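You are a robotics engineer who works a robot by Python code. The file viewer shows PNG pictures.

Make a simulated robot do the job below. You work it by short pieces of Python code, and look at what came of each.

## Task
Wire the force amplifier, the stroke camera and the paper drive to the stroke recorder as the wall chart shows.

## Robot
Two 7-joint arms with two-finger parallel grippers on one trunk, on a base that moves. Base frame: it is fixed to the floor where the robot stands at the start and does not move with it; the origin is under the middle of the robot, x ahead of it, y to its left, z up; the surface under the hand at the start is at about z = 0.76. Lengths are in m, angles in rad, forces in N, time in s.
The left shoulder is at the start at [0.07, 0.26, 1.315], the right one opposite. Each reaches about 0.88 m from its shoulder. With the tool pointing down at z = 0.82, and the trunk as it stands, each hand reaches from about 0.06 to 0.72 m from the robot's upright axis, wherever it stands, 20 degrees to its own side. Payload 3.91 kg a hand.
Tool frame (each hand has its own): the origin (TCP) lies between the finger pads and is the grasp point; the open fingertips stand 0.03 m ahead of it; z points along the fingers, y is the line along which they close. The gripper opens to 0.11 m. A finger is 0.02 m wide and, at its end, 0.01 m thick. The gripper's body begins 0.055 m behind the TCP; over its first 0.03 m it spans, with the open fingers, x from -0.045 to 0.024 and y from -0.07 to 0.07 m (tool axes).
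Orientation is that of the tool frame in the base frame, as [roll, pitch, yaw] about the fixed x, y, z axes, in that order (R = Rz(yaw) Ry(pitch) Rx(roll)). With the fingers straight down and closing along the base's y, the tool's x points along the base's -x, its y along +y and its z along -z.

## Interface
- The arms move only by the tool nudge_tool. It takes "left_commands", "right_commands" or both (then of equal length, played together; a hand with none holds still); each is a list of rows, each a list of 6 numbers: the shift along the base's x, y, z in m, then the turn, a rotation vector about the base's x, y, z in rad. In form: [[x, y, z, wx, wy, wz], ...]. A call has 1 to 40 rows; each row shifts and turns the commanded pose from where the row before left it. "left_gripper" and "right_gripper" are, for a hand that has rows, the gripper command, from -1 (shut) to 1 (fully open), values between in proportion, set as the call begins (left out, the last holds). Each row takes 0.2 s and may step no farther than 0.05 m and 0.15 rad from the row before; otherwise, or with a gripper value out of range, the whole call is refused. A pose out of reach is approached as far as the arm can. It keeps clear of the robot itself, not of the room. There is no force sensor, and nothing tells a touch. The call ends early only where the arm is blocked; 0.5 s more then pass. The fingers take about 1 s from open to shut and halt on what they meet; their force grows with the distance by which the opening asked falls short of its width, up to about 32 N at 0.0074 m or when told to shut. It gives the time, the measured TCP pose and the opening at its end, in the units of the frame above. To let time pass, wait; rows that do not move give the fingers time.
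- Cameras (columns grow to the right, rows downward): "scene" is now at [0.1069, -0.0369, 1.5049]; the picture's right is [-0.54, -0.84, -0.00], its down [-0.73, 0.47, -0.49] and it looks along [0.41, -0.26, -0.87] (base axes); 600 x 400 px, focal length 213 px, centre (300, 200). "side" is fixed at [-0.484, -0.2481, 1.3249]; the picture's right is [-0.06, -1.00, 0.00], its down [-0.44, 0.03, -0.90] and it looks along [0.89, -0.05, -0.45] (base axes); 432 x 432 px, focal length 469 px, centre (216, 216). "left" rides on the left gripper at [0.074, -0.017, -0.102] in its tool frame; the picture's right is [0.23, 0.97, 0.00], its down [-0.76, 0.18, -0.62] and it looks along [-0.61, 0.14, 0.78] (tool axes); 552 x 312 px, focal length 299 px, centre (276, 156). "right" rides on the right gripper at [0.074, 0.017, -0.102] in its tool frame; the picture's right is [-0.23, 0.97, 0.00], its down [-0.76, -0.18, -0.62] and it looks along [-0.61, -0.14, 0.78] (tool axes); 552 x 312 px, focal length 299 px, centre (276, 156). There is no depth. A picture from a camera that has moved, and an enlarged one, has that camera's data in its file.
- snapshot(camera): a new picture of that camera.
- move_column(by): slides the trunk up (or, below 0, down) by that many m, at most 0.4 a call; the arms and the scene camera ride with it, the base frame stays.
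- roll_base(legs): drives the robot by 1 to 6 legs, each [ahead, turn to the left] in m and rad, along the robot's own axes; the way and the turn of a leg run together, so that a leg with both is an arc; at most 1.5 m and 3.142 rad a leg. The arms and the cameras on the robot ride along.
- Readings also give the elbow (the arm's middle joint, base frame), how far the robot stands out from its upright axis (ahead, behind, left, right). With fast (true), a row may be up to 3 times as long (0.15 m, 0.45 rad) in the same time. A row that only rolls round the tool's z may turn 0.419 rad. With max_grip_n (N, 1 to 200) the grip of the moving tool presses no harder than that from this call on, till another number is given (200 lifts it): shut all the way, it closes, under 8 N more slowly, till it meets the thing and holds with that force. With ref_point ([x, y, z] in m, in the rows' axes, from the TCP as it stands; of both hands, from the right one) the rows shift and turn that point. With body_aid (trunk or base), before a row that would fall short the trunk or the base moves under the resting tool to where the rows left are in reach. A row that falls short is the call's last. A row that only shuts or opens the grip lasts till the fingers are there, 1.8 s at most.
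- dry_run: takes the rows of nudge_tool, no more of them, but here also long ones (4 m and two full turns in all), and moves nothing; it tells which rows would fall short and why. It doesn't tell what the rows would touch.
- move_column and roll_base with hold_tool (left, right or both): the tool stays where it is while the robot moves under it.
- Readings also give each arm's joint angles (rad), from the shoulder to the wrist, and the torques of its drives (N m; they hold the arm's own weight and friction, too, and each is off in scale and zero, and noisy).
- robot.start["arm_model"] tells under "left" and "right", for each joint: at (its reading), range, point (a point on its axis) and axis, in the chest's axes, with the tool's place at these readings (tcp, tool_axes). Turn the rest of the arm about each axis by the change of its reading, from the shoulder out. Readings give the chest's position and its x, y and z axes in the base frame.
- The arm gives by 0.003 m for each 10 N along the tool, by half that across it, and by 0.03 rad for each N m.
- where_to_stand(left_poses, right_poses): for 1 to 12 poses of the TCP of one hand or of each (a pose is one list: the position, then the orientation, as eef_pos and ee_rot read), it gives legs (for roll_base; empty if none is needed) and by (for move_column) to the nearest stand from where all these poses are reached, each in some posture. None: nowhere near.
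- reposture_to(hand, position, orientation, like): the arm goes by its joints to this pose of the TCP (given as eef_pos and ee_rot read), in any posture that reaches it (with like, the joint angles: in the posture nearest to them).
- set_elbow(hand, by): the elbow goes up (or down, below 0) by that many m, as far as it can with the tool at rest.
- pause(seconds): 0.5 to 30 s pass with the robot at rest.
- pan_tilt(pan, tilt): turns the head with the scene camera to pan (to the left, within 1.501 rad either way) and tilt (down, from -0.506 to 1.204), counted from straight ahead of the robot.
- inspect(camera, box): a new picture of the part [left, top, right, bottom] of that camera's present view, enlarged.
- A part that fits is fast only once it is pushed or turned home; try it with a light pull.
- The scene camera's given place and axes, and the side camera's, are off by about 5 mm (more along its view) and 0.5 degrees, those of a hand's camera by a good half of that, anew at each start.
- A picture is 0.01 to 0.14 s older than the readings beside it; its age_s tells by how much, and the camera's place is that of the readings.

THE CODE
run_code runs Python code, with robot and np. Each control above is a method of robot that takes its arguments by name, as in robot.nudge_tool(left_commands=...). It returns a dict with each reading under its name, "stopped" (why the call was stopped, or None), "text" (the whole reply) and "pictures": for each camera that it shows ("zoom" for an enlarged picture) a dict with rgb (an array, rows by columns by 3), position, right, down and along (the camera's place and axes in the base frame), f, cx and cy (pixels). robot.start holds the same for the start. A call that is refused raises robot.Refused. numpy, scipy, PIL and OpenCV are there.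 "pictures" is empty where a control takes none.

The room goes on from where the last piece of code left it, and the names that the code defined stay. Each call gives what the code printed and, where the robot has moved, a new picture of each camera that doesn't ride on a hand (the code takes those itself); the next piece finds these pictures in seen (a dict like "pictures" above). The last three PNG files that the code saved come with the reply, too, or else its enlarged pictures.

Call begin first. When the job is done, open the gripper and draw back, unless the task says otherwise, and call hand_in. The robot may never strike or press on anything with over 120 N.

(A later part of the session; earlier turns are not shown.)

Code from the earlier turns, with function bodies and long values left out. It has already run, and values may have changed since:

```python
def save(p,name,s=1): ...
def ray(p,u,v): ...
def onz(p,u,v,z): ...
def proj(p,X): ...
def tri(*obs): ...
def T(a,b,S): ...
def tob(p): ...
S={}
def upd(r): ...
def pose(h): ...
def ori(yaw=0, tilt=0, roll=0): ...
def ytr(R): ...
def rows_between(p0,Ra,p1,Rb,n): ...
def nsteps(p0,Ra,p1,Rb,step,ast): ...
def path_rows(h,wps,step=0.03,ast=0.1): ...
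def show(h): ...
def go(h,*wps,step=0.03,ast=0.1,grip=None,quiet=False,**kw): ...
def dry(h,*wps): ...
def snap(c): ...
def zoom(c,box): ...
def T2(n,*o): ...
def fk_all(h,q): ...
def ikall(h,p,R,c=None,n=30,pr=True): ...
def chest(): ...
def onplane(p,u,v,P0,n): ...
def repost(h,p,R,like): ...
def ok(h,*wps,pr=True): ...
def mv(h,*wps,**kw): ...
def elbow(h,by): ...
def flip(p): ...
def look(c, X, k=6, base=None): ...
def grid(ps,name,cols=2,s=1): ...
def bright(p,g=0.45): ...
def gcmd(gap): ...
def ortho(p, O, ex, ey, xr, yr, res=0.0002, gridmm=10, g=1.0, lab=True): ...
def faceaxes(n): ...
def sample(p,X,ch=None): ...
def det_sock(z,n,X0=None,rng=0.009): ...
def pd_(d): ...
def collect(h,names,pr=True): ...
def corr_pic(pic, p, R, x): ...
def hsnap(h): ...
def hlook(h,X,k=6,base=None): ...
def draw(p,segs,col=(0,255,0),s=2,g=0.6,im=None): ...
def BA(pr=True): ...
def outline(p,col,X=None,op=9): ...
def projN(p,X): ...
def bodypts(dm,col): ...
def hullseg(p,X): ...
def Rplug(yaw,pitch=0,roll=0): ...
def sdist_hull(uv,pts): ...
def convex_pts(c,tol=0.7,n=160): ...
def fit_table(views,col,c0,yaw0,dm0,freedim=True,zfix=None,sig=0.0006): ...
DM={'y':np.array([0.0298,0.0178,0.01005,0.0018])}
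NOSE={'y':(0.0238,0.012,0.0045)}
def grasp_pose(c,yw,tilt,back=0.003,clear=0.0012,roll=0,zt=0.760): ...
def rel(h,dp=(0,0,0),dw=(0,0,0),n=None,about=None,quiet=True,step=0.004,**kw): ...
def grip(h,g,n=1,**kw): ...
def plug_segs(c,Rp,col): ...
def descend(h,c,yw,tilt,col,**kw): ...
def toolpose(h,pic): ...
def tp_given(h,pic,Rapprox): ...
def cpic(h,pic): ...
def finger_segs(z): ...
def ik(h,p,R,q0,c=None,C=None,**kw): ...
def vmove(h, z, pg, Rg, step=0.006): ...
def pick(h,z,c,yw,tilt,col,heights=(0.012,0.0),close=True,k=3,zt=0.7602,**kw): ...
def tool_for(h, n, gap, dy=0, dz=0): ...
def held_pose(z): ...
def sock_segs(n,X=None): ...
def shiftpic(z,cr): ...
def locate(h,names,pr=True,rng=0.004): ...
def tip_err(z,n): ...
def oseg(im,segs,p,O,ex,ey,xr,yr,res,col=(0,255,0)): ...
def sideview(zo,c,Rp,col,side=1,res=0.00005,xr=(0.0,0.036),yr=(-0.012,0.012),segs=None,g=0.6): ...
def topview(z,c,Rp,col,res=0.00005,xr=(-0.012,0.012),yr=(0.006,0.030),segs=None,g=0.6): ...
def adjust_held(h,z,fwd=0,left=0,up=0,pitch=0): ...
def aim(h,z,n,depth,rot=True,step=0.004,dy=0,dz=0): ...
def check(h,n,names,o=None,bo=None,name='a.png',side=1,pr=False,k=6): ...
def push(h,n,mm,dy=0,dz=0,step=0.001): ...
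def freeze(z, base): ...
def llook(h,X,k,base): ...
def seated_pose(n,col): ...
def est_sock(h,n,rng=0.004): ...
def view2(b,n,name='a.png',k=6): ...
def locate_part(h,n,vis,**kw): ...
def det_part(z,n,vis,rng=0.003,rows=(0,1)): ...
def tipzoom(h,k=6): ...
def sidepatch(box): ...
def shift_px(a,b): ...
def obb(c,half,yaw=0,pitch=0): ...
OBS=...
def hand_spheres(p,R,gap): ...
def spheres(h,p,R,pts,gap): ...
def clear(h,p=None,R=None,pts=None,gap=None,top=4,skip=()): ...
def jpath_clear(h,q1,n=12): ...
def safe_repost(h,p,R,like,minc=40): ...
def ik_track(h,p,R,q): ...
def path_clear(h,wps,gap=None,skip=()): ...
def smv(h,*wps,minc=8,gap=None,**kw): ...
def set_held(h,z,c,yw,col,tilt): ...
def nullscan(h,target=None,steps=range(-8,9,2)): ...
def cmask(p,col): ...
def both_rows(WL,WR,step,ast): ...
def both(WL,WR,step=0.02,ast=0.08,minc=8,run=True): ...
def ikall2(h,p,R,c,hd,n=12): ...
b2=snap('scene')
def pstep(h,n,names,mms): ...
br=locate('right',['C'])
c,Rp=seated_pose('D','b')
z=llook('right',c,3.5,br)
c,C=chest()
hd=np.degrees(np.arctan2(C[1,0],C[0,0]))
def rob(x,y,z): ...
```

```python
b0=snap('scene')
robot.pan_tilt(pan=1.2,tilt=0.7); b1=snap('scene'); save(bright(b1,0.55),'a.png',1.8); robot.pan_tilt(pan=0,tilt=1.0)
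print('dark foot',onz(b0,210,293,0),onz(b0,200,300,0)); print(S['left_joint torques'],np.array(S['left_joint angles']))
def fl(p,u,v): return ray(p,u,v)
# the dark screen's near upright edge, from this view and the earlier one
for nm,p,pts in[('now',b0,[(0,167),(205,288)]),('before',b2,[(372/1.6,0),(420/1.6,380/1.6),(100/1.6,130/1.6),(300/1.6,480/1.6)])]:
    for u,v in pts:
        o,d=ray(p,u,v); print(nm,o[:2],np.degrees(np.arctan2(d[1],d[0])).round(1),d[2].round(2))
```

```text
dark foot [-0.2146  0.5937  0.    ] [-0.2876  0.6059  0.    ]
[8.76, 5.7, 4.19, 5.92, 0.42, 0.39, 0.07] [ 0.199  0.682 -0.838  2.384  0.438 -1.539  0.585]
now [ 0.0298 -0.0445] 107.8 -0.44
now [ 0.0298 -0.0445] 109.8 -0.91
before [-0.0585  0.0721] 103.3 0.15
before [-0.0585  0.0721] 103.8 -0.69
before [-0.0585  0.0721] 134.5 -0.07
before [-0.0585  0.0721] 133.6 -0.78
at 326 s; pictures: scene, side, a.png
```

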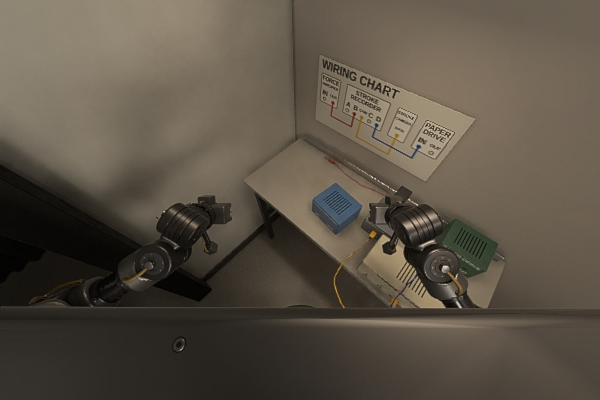

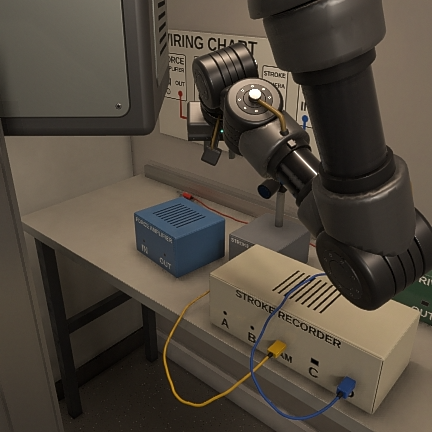

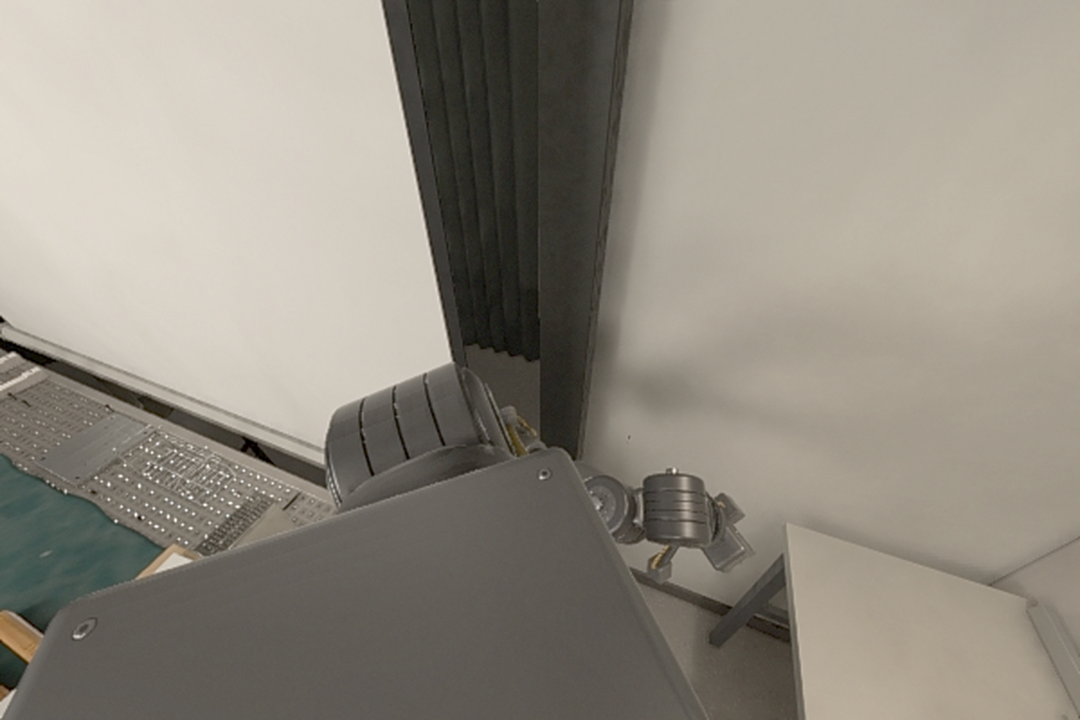

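```python
upd(robot.roll_base(legs=[[0,np.radians(-13)],[0.26,0],[0,np.radians(-25)]])); print(chest()[0],S['robot x, y, heading']); show('left'); show('right'); print(clear('left'),clear('right'))
```

```text
[0.1661 0.0045 1.4149] [0.1198, -0.1168, -0.691]
left [0.5833 0.2855 1.07  ] [ 5.4  42.    0.03] gap 0.0296 q [ 0.2   0.68 -0.84  2.38  0.44 -1.54  0.59] elbow [0.27 0.5  1.12]
right [ 0.63   -0.1917  1.0696] [ 5.86 41.88  0.03] gap 0.0298 q [-0.02  0.4  -0.41  2.38  0.12 -1.54  0.44] elbow [ 0.29 -0.38  1.06]
[('elbow/lwall', 117), ('fing/wall', 155), ('fore/lwall', 183), ('body/wall', 189)] [('fing/wall', 111), ('elbow/rec', 117), ('fing/head', 133), ('body/head', 141)]
at 330 s; pictures: scene, side
```

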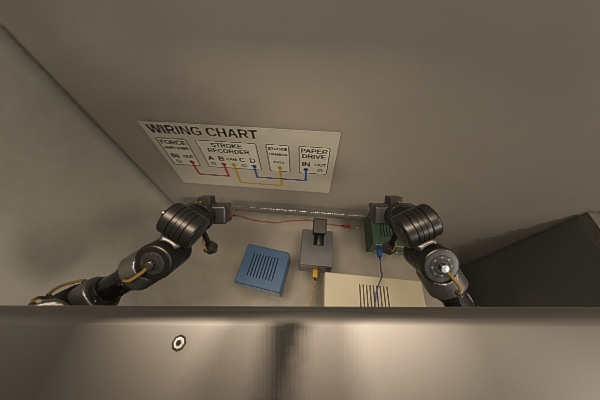

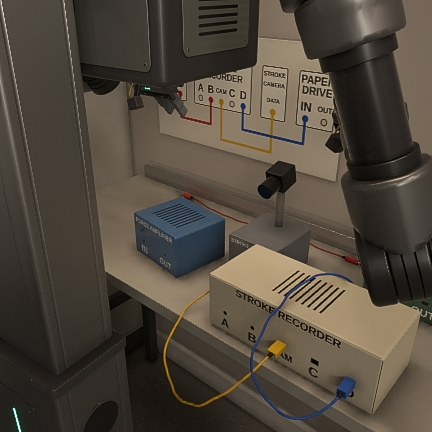

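```python
rL=np.array([0.716,0.379,0.7665]); RV=[]; RB=[]
grip('left',gcmd(0.07))
for p,R in [([0.64,0.36,0.93],ori(10,25)),([0.665,0.375,0.83],ori(5,28)),([0.675,0.35,0.84],ori(55,15,-8)),([0.695,0.375,0.85],ori(90,3,-10))]:
    smv('left',(p,R)); b=hsnap('left'); RB.append(b); RV.append(hlook('left',rL+[0,0.01,0],2.8,b))
grid([bright(z,0.7) for z in RV],'a.png',2,1.4); save(bright(flip(RB[-1]),0.7),'b.png',2)
```

```text
left gap 0.0698
  clear [('fing/wall', 98), ('body/wall', 108), ('fing/rail', 119)]
left [0.6386 0.3593 0.9313] [10.15 24.98 -0.08] gap 0.0698 q [ 0.13 -0.11  0.08  1.78  0.82 -1.41 -0.85] elbow [0.29 0.24 1.05]
  clear [('fing/rail', 42), ('fing/wall', 75), ('body/wall', 88)]
left [0.664  0.3763 0.8301] [ 4.87 28.07 -0.08] gap 0.0698 q [ 0.12 -0.06  0.3   1.42 -0.11 -1.04 -0.22] elbow [0.29 0.26 1.04]
  clear [('fing/rail', 17), ('fing/wall', 43), ('body/wall', 49)]
left [0.6762 0.3494 0.8392] [55.09 14.99 -8.06] gap 0.0698 q [ 0.27 -0.12  0.08  1.3   0.67 -1.2   0.15] elbow [0.34 0.24 1.06]
  clear [('fing/rail', 15), ('fing/wall', 20), ('body/wall', 25)]
left [0.6951 0.3763 0.8492] [89.93  2.85 -9.82] gap 0.0698 q [ 0.46 -0.15  0.28  1.12  0.85 -1.24  0.41] elbow [0.41 0.24 1.09]
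at 340 s; pictures: scene, side, a.png, b.png
```

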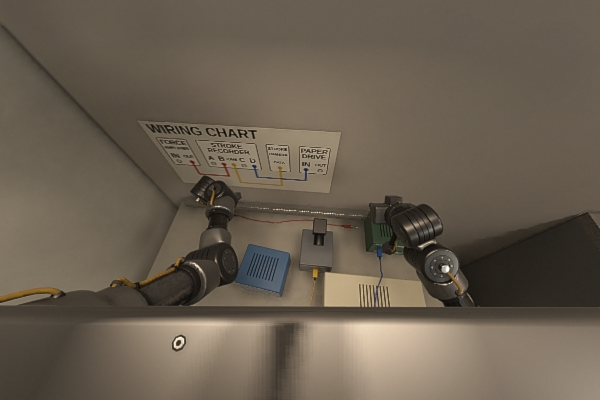

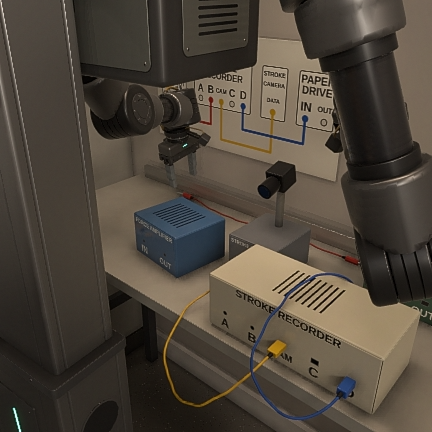

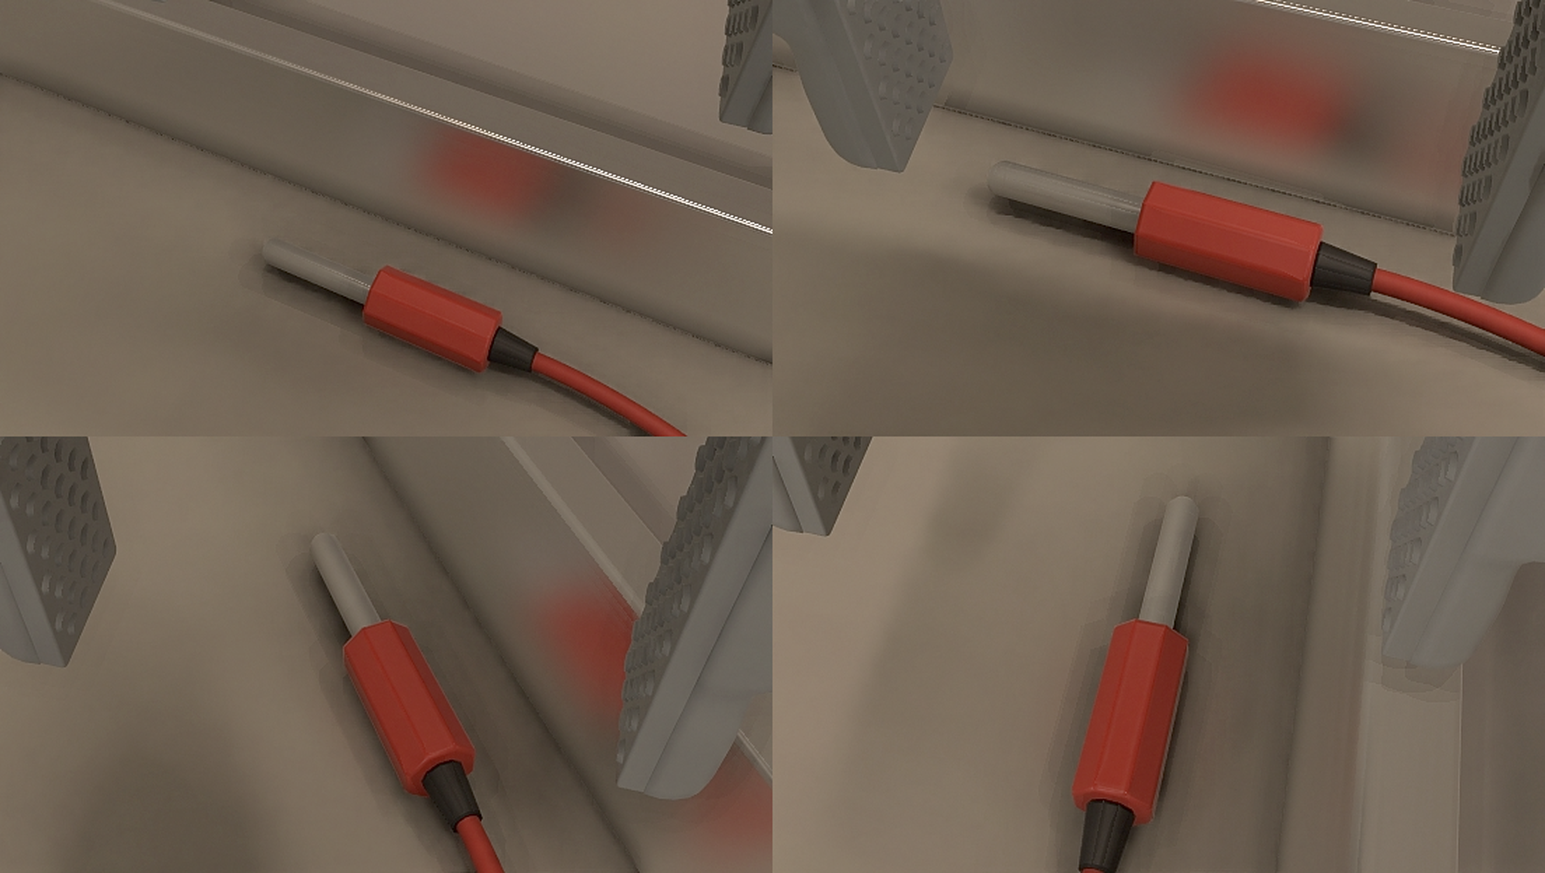

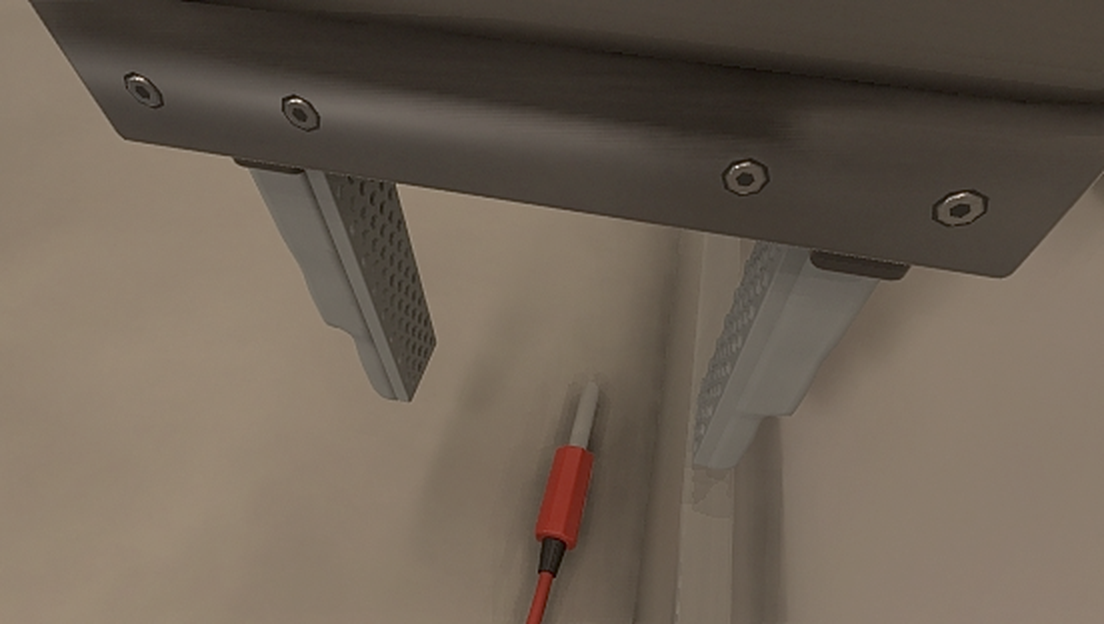

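```python
_bodypts=bodypts
def bodypts(dm,col):
    if col!='r': return _bodypts(dm,col)
    L,Wd,H,r=dm; a=np.radians(22.5+45*np.arange(8)); k=1/np.cos(np.pi/8); out=[]
    for s in(-1,1):
        for x,rad in((L/2-r,Wd/2),(L/2,Wd/2-r)): out.append(np.c_[np.full(8,s*x),rad*k*np.cos(a),rad*k*np.sin(a)])
    return np.vstack(out)
_cm2=cmask
def cmask(p,col):
    s,t=_cm2(p,col)
    if col=='r': t=0.27 if p.get('h')=='left' else 0.31
    return s,t
cRL,ywRL,dm,off=fit_table([RV[0],RV[1],RV[3]],'r',rL,90,[0.03,0.013,0.013,0.0007],zfix=0.7603)
DM['r']=dm.copy(); DM['r'][2]=dm[1]
def tile(i,u,v): return (RV[i],(u-773*(i%2))/1.4,(v-437*(i//2))/1.4)
print('rail foot',[onz(*tile(*t),0.7603).round(4) for t in[(3,1328,437),(3,1277,872),(1,938,106),(1,1455,235)]])
def line_plane(t1,t2):
    o,d1=ray(*tile(*t1)); _,d2=ray(*tile(*t2)); n=np.cross(d1,d2); return o,n
o1,n1=line_plane((1,1262,2),(1,1500,50))
for t in[(3,1358,872),(3,1368,660),(3,1460,872)]:
    print('rail top',onplane(*tile(*t),o1,n1))
Rp=Rplug(ywRL)
a=ortho(RV[3],cRL+off[2],-Rp[:,1],Rp[:,0],(-0.015,0.035),(-0.005,0.05),0.00008,5,0.6)
b=ortho(RV[1],cRL+off[1],Rp[:,0],Rp[:,2],(-0.005,0.05),(-0.025,0.025),0.00008,5,0.6)
grid([a,b],'a.png',2,1.1)
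```

```text
med 0.53 off [0.3731 0.2157 0.8479]
   med 0.2 off [ 0.2329 -0.1916 -0.1355]
   med 0.18 off [-0.6063 -0.0246 -0.4267]
centre [0.7142 0.3761 0.7669] yaw 89.60 dims [29.8109 12.8595 13.      0.0296] table 0.7604
rail foot [array([0.7411, 0.4512, 0.7603]), array([0.7426, 0.3613, 0.7603]), array([0.7426, 0.4455, 0.7603]), array([0.7435, 0.3383, 0.7603])]
rail top [0.7433 0.3507 0.7995]
rail top [0.7419 0.3809 0.7996]
rail top [0.7601 0.3577 0.7919]
at 340 s; pictures: a.png
```

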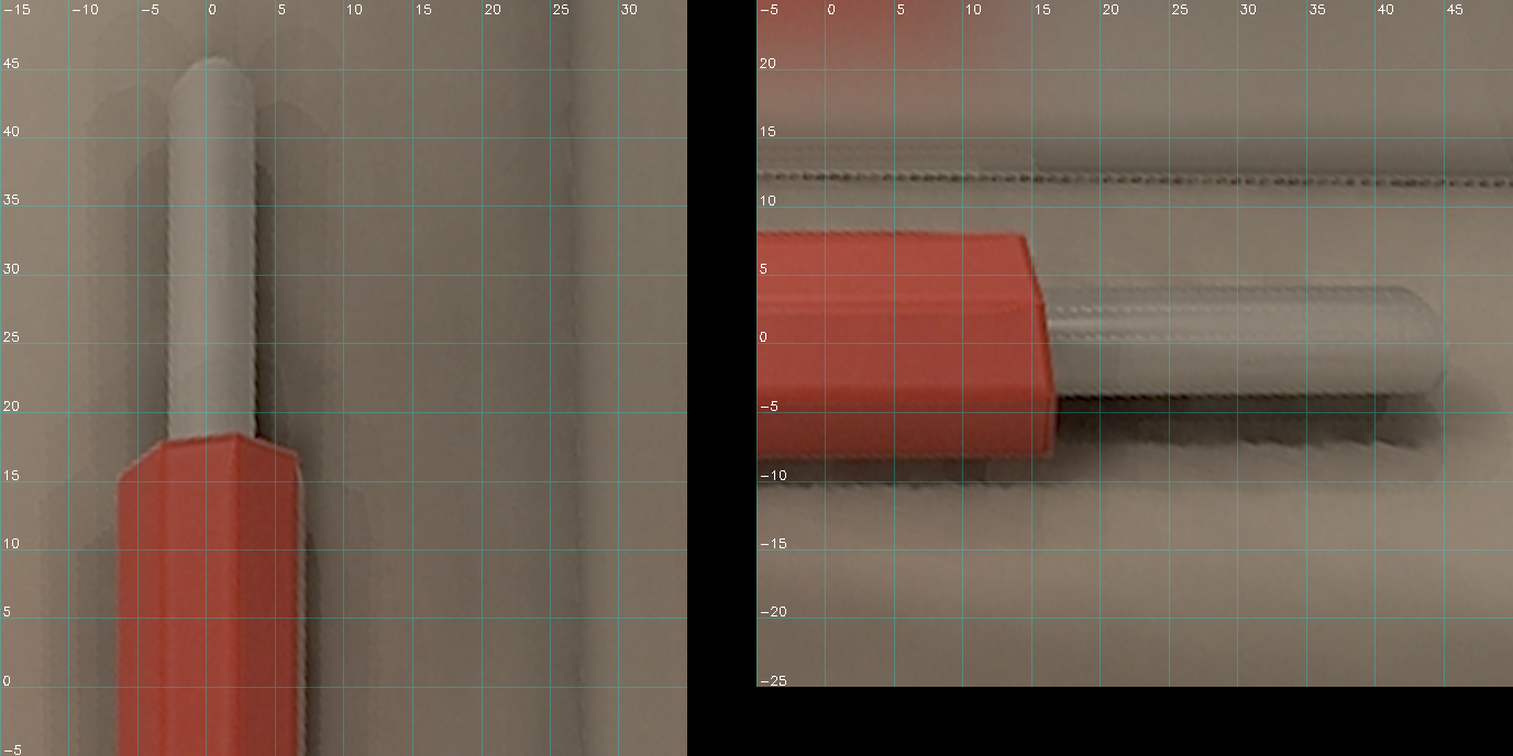

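```python
NOSE['r']=(0.045,0.0062,0.0062)
OBS['rail']=obb([0.7447+0.012,0.07,0.78],[0.012,0.53,0.02],0.41)
grip('left',gcmd(0.022))
kw=dict(roll=-7,clear=0.0030,back=0.002)
pg,Rg=grasp_pose(cRL,ywRL,5,zt=0.7603,**kw); print(pg,ok('left',(pg+[0,0,0.045],Rg),(pg,Rg)),path_clear('left',[(pg+[0,0,0.045],Rg),(pg,Rg)]))
z=hlook('left',cRL,3); vmove('left',z,pg+[-0.002,0,0.047],Rg)
z=hlook('left',cRL,3); cRL,ywRL,_,_=fit_table([z],'r',cRL,ywRL,DM['r'],False,zfix=0.7603)
z,cRL,ywRL=pick('left',z,cRL,ywRL,5,'r',heights=(0.028,0.013),zt=0.7603,k=2.6,**kw); print(clear('left'))
save({'rgb':draw(z,finger_segs(z)+plug_segs(cRL,Rplug(ywRL),'r'),s=2)},'a.png')
```

```text
left gap 0.0225
[0.7108 0.3718 0.7938] True ([('fing/rail', 5), ('body/wall', 6), ('j6/wall', 22)], array([ 0.568 , -0.1332,  0.3803,  0.7408,  0.6561, -0.9868,  0.589 ]))
   med 0.39 off [-0.0011 -0.0003  0.4394]
centre [0.7143 0.3761 0.7669] yaw 89.35 dims [29.8109 12.8595 12.8595  0.0296] table 0.7605
   med 0.67 off [-0.0014 -0.0002  0.3758]
centre [0.7151 0.3762 0.7669] yaw 90.12 dims [29.8109 12.8595 12.8595  0.0296] table 0.7605
plug in tool [ 0.0176  4.5404 53.8965] wanted [-2.037   0.0588 27.4148] z read 0.8215 0.8211257155784693
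   med 0.63 off [-0.0009 -0.0004  0.3492]
centre [0.7139 0.377  0.7669] yaw 89.32 dims [29.8109 12.8595 12.8595  0.0296] table 0.7605
plug in tool [-0.8743  0.1716 41.1651] wanted [-1.9455 -0.0601 27.4334] z read 0.8068 0.8078795317215581
[('body/wall', 7), ('fing/rail', 8), ('j6/wall', 24), ('fing/wall', 29)]
at 344 s; pictures: scene, side, a.png
```

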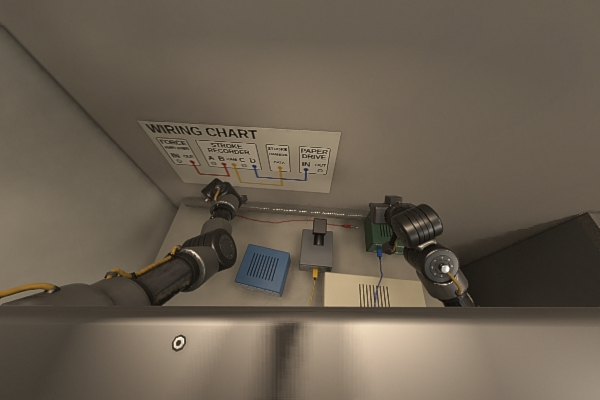

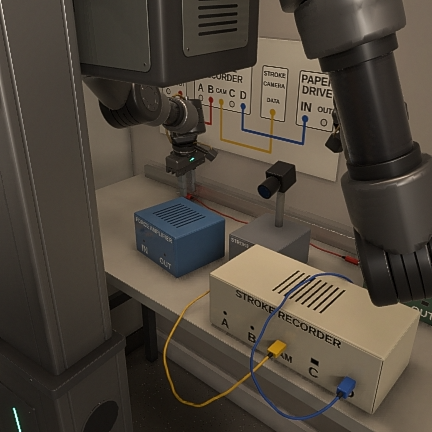

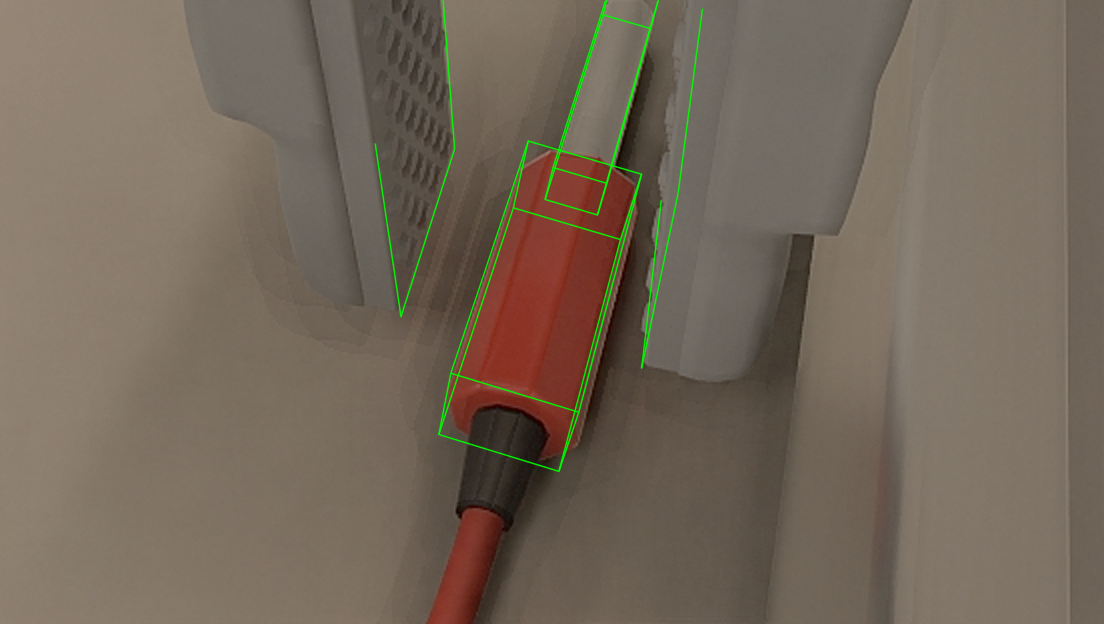

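```python
rel('left',z['tR']@np.array([0.0008,-0.0002,0.0142]),step=0.004)
z=hlook('left',cRL,2.6); cRL,ywRL,_,off=fit_table([z],'r',cRL,ywRL,DM['r'],False,zfix=0.7603); print(z['tR'].T@(cRL+off[0]-z['tp'])*1e3,pose('left')[0],z['tp'],S['left_joint torques'])
a=draw(z,finger_segs(z)+plug_segs(cRL,Rplug(ywRL),'r'),s=1.4)
set_held('left',z,cRL+off[0]/2,ywRL,'r',5)
grip('left',-1)
zg=hlook('left',cRL+[0,0.012,0],2.6); b=draw(zg,plug_segs(*held_pose(zg),'r'),s=1.4)
grid([a,b],'a.png')
```

```text
med 0.59 off [-0.0011 -0.0004  0.5483]
centre [0.7154 0.3773 0.767 ] yaw 89.71 dims [29.8109 12.8595 12.8595  0.0296] table 0.7605
[-2.4312  0.4374 27.2923] [0.7116 0.3725 0.792 ] [0.7125 0.3725 0.7943] [18.46, -1.0, -1.92, 5.01, -0.29, 0.11, 0.02]
held [-2.4076  0.     27.5633]
left gap 0.0123
at 346 s; pictures: scene, side, a.png
```

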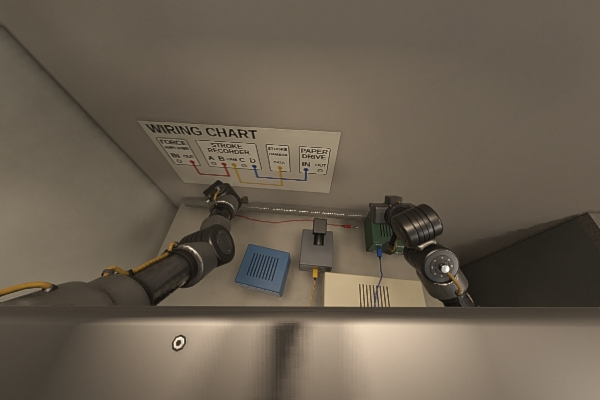

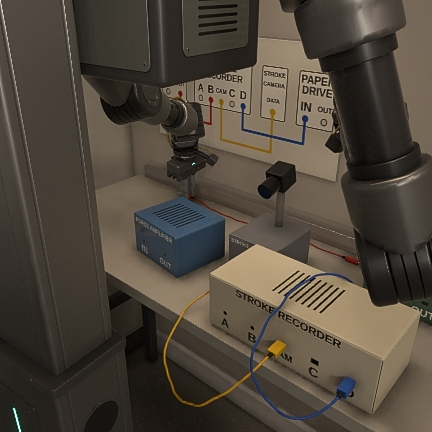

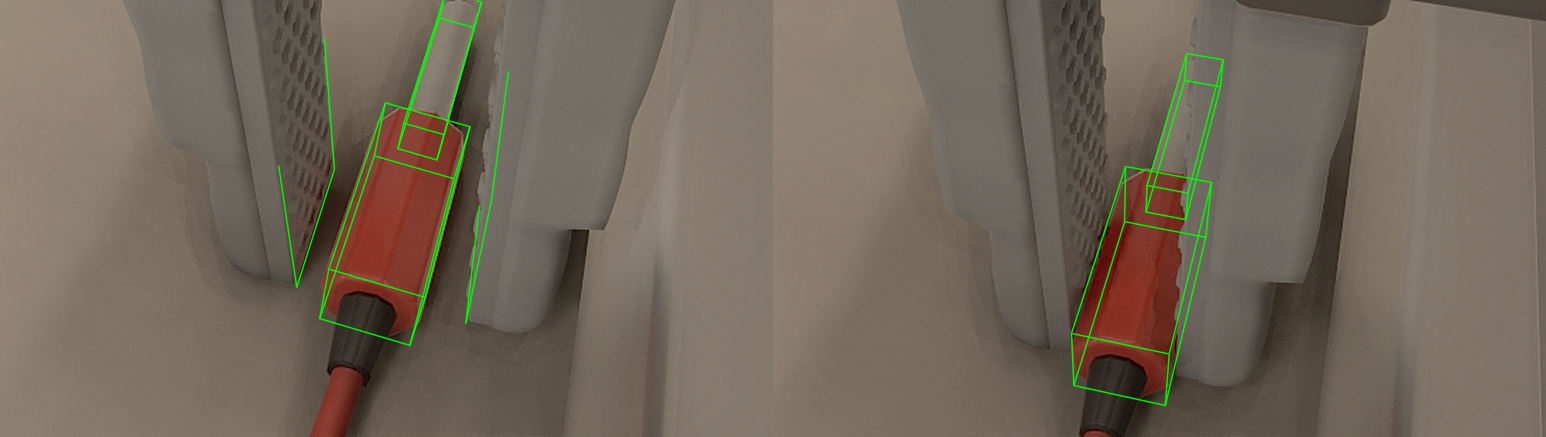

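```python
rR=np.array([0.711,-0.151,0.7669])
grip('right',gcmd(0.024))
Wr=[([0.66,-0.20,0.96],ori(-40,15,8)),([0.69,-0.175,0.92],ori(-90,5,10)),([0.70,-0.152,0.85],ori(-90,5,7))]
kw=dict(roll=7,clear=0.0030,back=0.002)
gp=grasp_pose(rR,-90,5,zt=0.7603,**kw)
print(path_clear('right',Wr+[gp]),ok('right',*Wr,gp))
smv('right',*Wr[:2])
NS=nullscan('right',gp,steps=range(-6,5,2))
```

```text
right gap 0.0236
([('fing/rail', 11), ('body/wall', 12), ('j6/wall', 28)], array([ 0.3038, -0.0612, -0.2505,  1.084 ,  0.3919, -1.2891,  1.5494])) True
  clear [('body/wall', 33), ('hcam/head', 44), ('fing/pd', 46)]
right [ 0.6904 -0.1754  0.9213] [-90.33   4.94   9.74] gap 0.0236 q [ 0.25  0.15 -0.44  1.65  0.52 -1.73  1.59] elbow [ 0.39 -0.28  1.06]
-6 [ 0.21  0.03 -0.09  1.65 -0.44 -1.72  2.19] elbow [ 0.371 -0.247  1.053] (array([ 0.35,  0.1 , -0.38,  1.09, -0.31, -1.3 ,  2.32]), [('fing/rail', 11), ('body/wall', 12), ('j6/wall', 28)])
-4 [ 0.21  0.08 -0.2   1.67 -0.12 -1.72  1.99] elbow [ 0.37  -0.259  1.053] (array([ 0.32,  0.05, -0.33,  1.11, -0.07, -1.32,  2.05]), [('fing/rail', 11), ('body/wall', 12), ('j6/wall', 28)])
-2 [ 0.22  0.11 -0.32  1.66  0.2  -1.72  1.79] elbow [ 0.374 -0.27   1.055] (array([ 0.3 , -0.01, -0.3 ,  1.11,  0.18, -1.31,  1.79]), [('fing/rail', 11), ('body/wall', 12), ('j6/wall', 28)])
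0 [ 0.25  0.15 -0.44  1.65  0.52 -1.73  1.59] elbow [ 0.384 -0.278  1.058] (array([ 0.3 , -0.07, -0.24,  1.08,  0.42, -1.28,  1.52]), [('fing/rail', 11), ('body/wall', 12), ('j5/head', 27)])
2 [ 0.29  0.17 -0.56  1.61  0.84 -1.75  1.38] elbow [ 0.399 -0.283  1.064] (array([ 0.32, -0.14, -0.17,  1.04,  0.62, -1.23,  1.27]), [('j5/head', 9), ('fing/rail', 11), ('body/wall', 12)])
4 [ 0.35  0.19 -0.68  1.56  1.15 -1.78  1.18] elbow [ 0.417 -0.286  1.073] (array([ 0.35, -0.2 , -0.06,  1.  ,  0.76, -1.16,  1.06]), [('j5/head', -5), ('fore/head', 10), ('fing/rail', 11)])
at 351 s; pictures: scene, side
```

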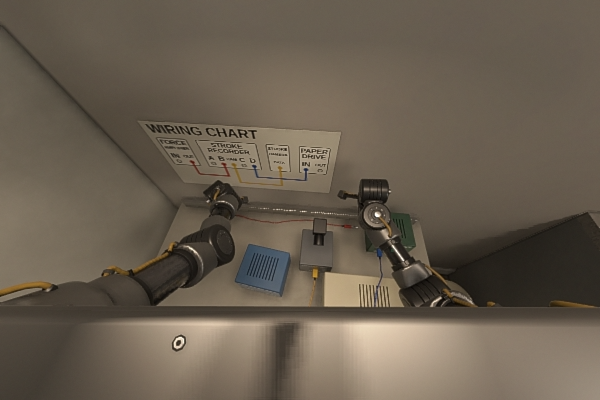

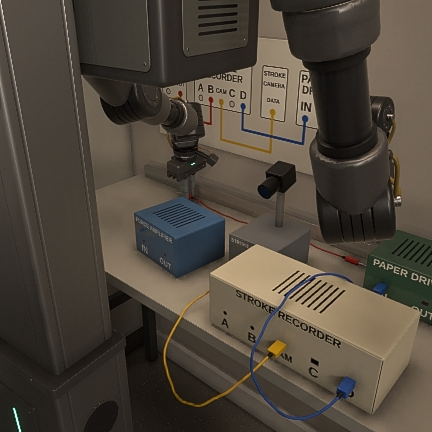

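```python
smv('right',Wr[2]); print(clear('right'))
z=hlook('right',rR,3); cRR,ywRR,_,_=fit_table([z],'r',rR,-90,DM['r'],False,zfix=0.7603)
a=draw(z,finger_segs(z)+plug_segs(cRR,Rplug(ywRR),'r'),s=1.4)
gp=grasp_pose(cRR,ywRR,5,zt=0.7603,**kw); w,q=path_clear('right',[gp]); print(w,q)
if w[0][1]>4:
    for s in(0.03,0.014):
        vmove('right',z,gp[0]-gp[1][:,2]*s,gp[1])
        z=hlook('right',cRR,2.6); cRR,ywRR,_,off=fit_table([z],'r',cRR,ywRR,DM['r'],False,zfix=0.7603)
        gp=grasp_pose(cRR,ywRR,5,zt=0.7603,**kw); print(z['tR'].T@(cRR+off[0]-z['tp'])*1e3,clear('right'),S['right_joint angles'])
b=draw(z,finger_segs(z)+plug_segs(cRR,Rplug(ywRR),'r'),s=1.4)
grid([a,b],'a.png')
```

```text
clear [('body/wall', 20), ('fing/rail', 32), ('j6/wall', 36)]
right [ 0.6999 -0.152   0.85  ] [-89.66   5.08   7.34] gap 0.0236 q [ 0.27  0.01 -0.36  1.34  0.48 -1.5   1.53] elbow [ 0.39 -0.23  1.06]
[('body/wall', 20), ('fing/rail', 32), ('j6/wall', 37), ('j5/head', 39)]
   med 0.63 off [-0.0016  0.0003  0.5325]
centre [ 0.7089 -0.1491  0.767 ] yaw -91.15 dims [29.8109 12.8595 12.8595  0.0296] table 0.7605
[('fing/rail', 13), ('body/wall', 14), ('j5/head', 24)] [ 0.3019 -0.0682 -0.2538  1.0844  0.4224 -1.289   1.5447]
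   med 0.75 off [-0.0013  0.0002  0.3611]
centre [ 0.7088 -0.1504  0.7669] yaw -91.79 dims [29.8109 12.8595 12.8595  0.0296] table 0.7605
[-2.1858  0.3248 58.7313] [('body/wall', 17), ('fing/rail', 18), ('j5/head', 25), ('j6/wall', 34)] [0.281, -0.031, -0.33, 1.227, 0.476, -1.415, 1.546]
   med 0.76 off [-0.0014  0.0003  0.1376]
centre [ 0.7086 -0.1499  0.7668] yaw -91.66 dims [29.8109 12.8595 12.8595  0.0296] table 0.7604
[-1.6728  0.8726 41.4228] [('body/wall', 17), ('fing/rail', 17), ('j5/head', 24), ('j6/wall', 32)] [0.29, -0.052, -0.29, 1.154, 0.456, -1.349, 1.546]
at 354 s; pictures: scene, side, a.png
```

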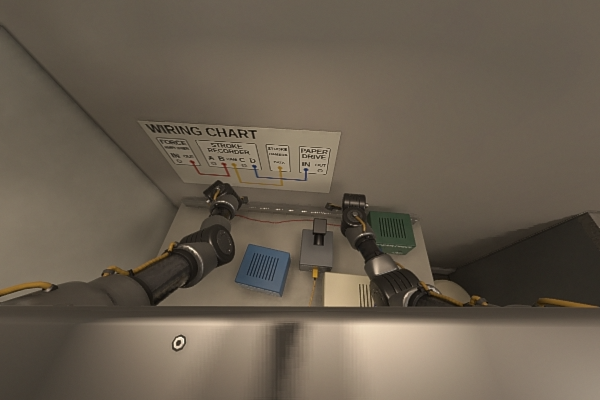

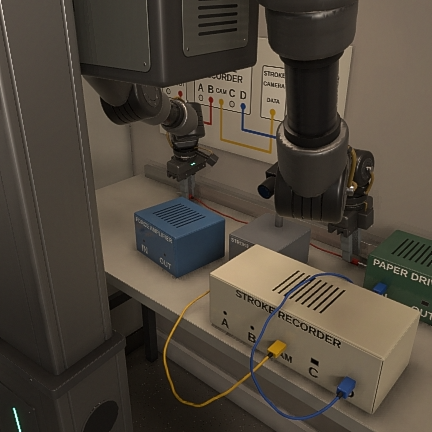

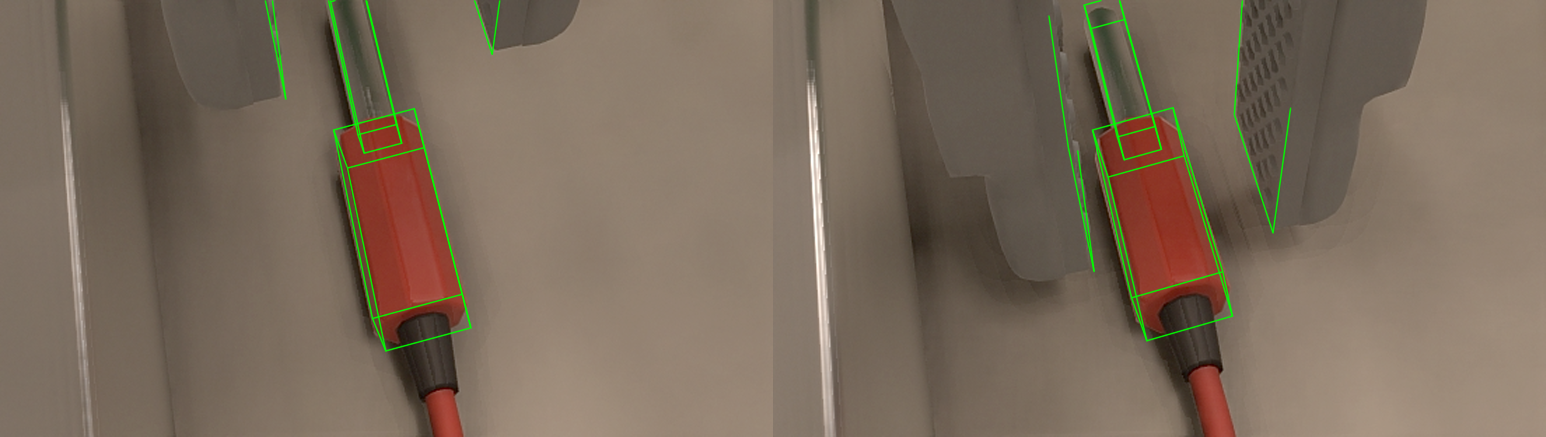

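```python
rel('right',z['tR']@np.array([0.0003,0.0011,0.0144]),step=0.004)
z=hlook('right',cRR,2.6); cRR,ywRR,_,off=fit_table([z],'r',cRR,ywRR,DM['r'],False,zfix=0.7603); print(z['tR'].T@(cRR+off[0]-z['tp'])*1e3,pose('right')[0],z['tp'],S['right_joint torques'],clear('right'))
a=draw(z,finger_segs(z)+plug_segs(cRR,Rplug(ywRR),'r'),s=1.4)
set_held('right',z,cRR+off[0]/2,ywRR,'r',5)
grip('right',-1)
zg=hlook('right',cRR+[0,-0.012,0],2.6); b=draw(zg,plug_segs(*held_pose(zg),'r'),s=1.4)
grid([a,b],'a.png')
```

```text
med 0.69 off [-0.0011  0.0004 -0.1518]
centre [ 0.7095 -0.1502  0.7667] yaw -91.07 dims [29.8109 12.8595 12.8595  0.0296] table 0.7602
[-1.6238  0.2098 26.4273] [ 0.7056 -0.1462  0.794 ] [ 0.7063 -0.1461  0.7925] [14.9, -2.18, -0.63, 7.67, 0.27, 0.04, 0.11] [('fing/rail', 13), ('body/wall', 13), ('j5/head', 24), ('j6/wall', 29)]
held [-1.6307  0.     26.3523]
right gap 0.0127
at 356 s; pictures: scene, side, a.png
```

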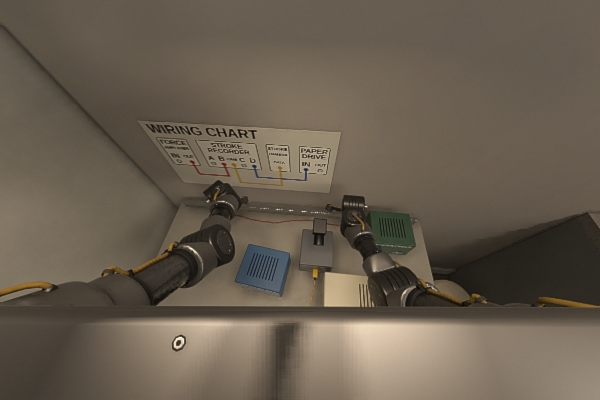

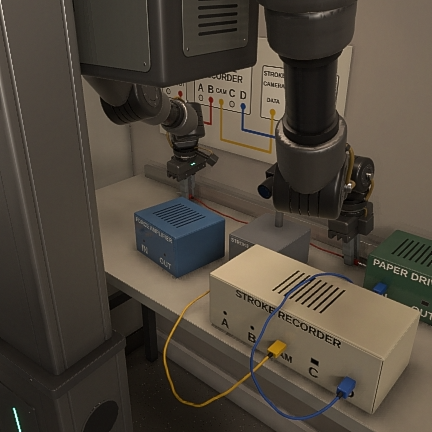

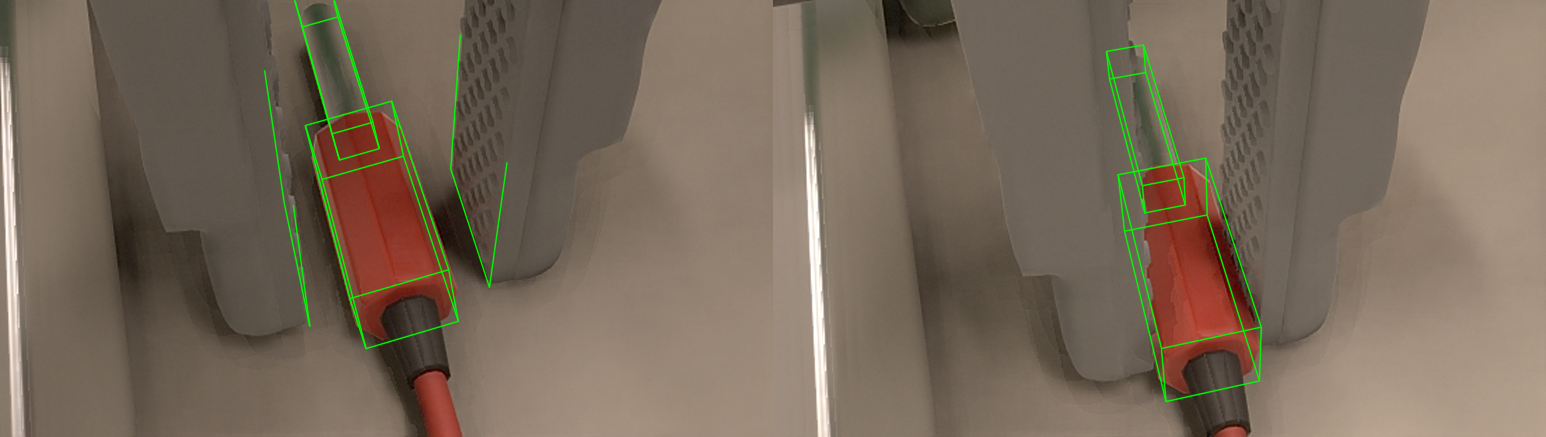

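```python
WL=[([0.708,0.365,0.815],ori(90,5,-7)),([0.695,0.345,0.90],ori(90,5,-12)),([0.68,0.33,1.12],ori(90,0,-45))]
WR=[([0.703,-0.146,0.815],ori(-90,5,7)),([0.695,-0.155,0.90],ori(-90,5,12)),([0.68,-0.165,1.12],ori(-90,0,45))]
both(WL[:2],WR[:2],step=0.008,minc=4)
both(WL[2:],WR[2:],step=0.012)
z=zoom('scene',[170,110,400,250]); save(bright(z,0.7),'a.png',2)
```

```text
every row is in reach 
 L [('body/wall', 7), ('fing/rail', 12), ('j6/wall', 23)] [ 0.43 -0.13  0.01  1.28  1.2  -1.37  0.3 ] 
 R [('body/wall', 15), ('fing/rail', 21), ('j5/head', 25)] [ 0.25  0.11 -0.49  1.57  0.58 -1.62  1.57]
left [0.6944 0.3456 0.9001] [ 89.97   5.27 -11.73] gap 0.0123 q [ 0.43 -0.12  0.    1.28  1.22 -1.37  0.29] elbow [0.4  0.24 1.09]
right [ 0.6954 -0.1565  0.8986] [-89.79   4.74  11.85] gap 0.0126 q [ 0.24  0.1  -0.47  1.57  0.57 -1.61  1.55] elbow [ 0.38 -0.26  1.06]
every row is in reach 
 L [('body/wall', 32), ('fing/wall', 49), ('hcam/wall', 61)] [ 0.4   0.36 -0.59  2.15  1.44 -1.69  0.75] 
 R [('body/wall', 35), ('hcam/head', 50), ('fing/wall', 51)] [ 0.51  0.64 -1.    2.32  0.42 -1.71  2.34]
left [0.6814 0.3286 1.1216] [ 89.84   0.08 -44.95] gap 0.0123 q [ 0.32  0.24 -0.39  2.16  1.14 -1.67  0.82] elbow [0.34 0.36 1.07]
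right [ 0.68   -0.1628  1.1224] [-89.56   0.32  45.01] gap 0.0126 q [ 0.48  0.62 -0.95  2.32  0.37 -1.72  2.34] elbow [ 0.45 -0.43  1.14]
at 364 s; pictures: scene, side, a.png
```

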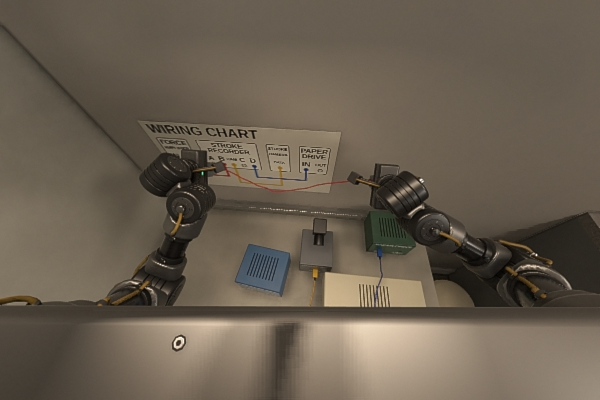

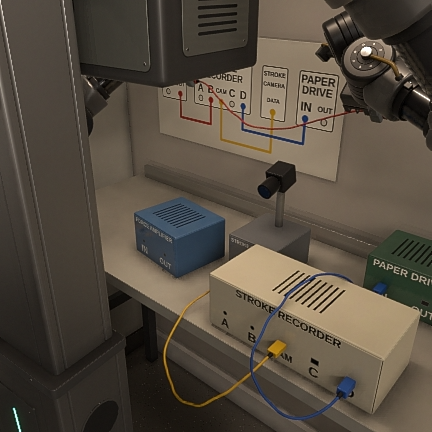

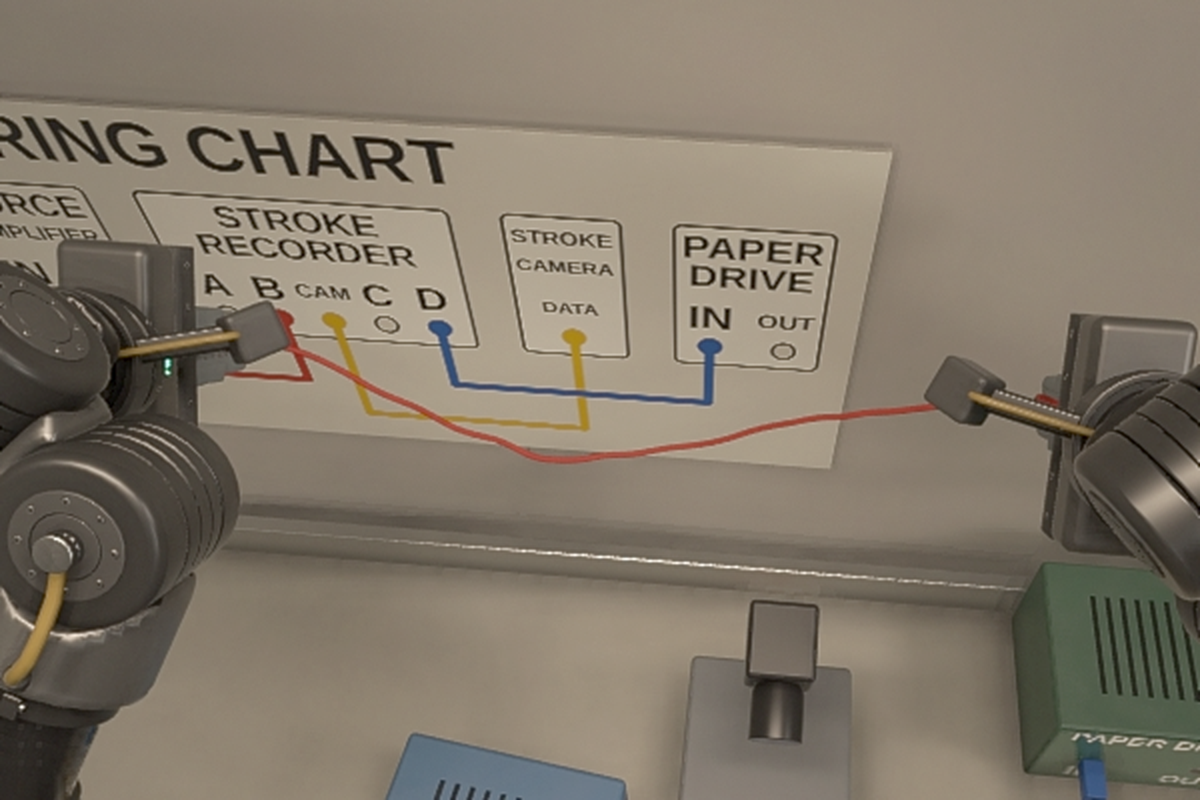

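```python
upd(robot.roll_base(legs=[[-0.255,0.0],[0,np.radians(-4)]])); print(chest()[0],S['robot x, y, heading']); show('left'); show('right')
pO,RO=tool_for('left','OUT',0.015); pB,RB_=tool_for('right','B',0.015); print(pO,pB)
WL=[([0.37,0.24,1.02],ori(20,25,-10)),([0.32,0.16,0.90],ori(-5,10))]
WR=[([0.35,-0.16,1.02],ori(-20,25,10)),([0.28,-0.14,0.92],ori(0,12))]
both(WL,WR,run=False)
```

```text
[-0.0893 -0.0199  1.4149] [-0.077, 0.0482, -0.757]
left [0.4483 0.2695 1.1216] [ 86.06   0.08 -44.95] gap 0.0123 q [ 0.32  0.24 -0.39  2.16  1.15 -1.67  0.81] elbow [0.11 0.32 1.08]
right [ 0.4119 -0.2227  1.1218] [-94.21  -0.08  45.01] gap 0.0126 q [ 0.49  0.62 -0.95  2.32  0.36 -1.72  2.36] elbow [ 0.16 -0.47  1.14]
[0.3391 0.1427 0.8332] [ 0.2766 -0.1506  0.8317]
every row is in reach 
 L [('fing/amp', 71), ('body/amp', 118), ('flange/amp', 153)] [ 0.07  0.16 -0.62  1.84  0.76 -1.69 -0.23] 
 R [('fing/rec', 51), ('body/rec', 118), ('flange/rec', 150)] [ 0.08  0.29 -0.88  2.01  0.51 -1.73  0.43]
at 367 s; pictures: scene, side
```

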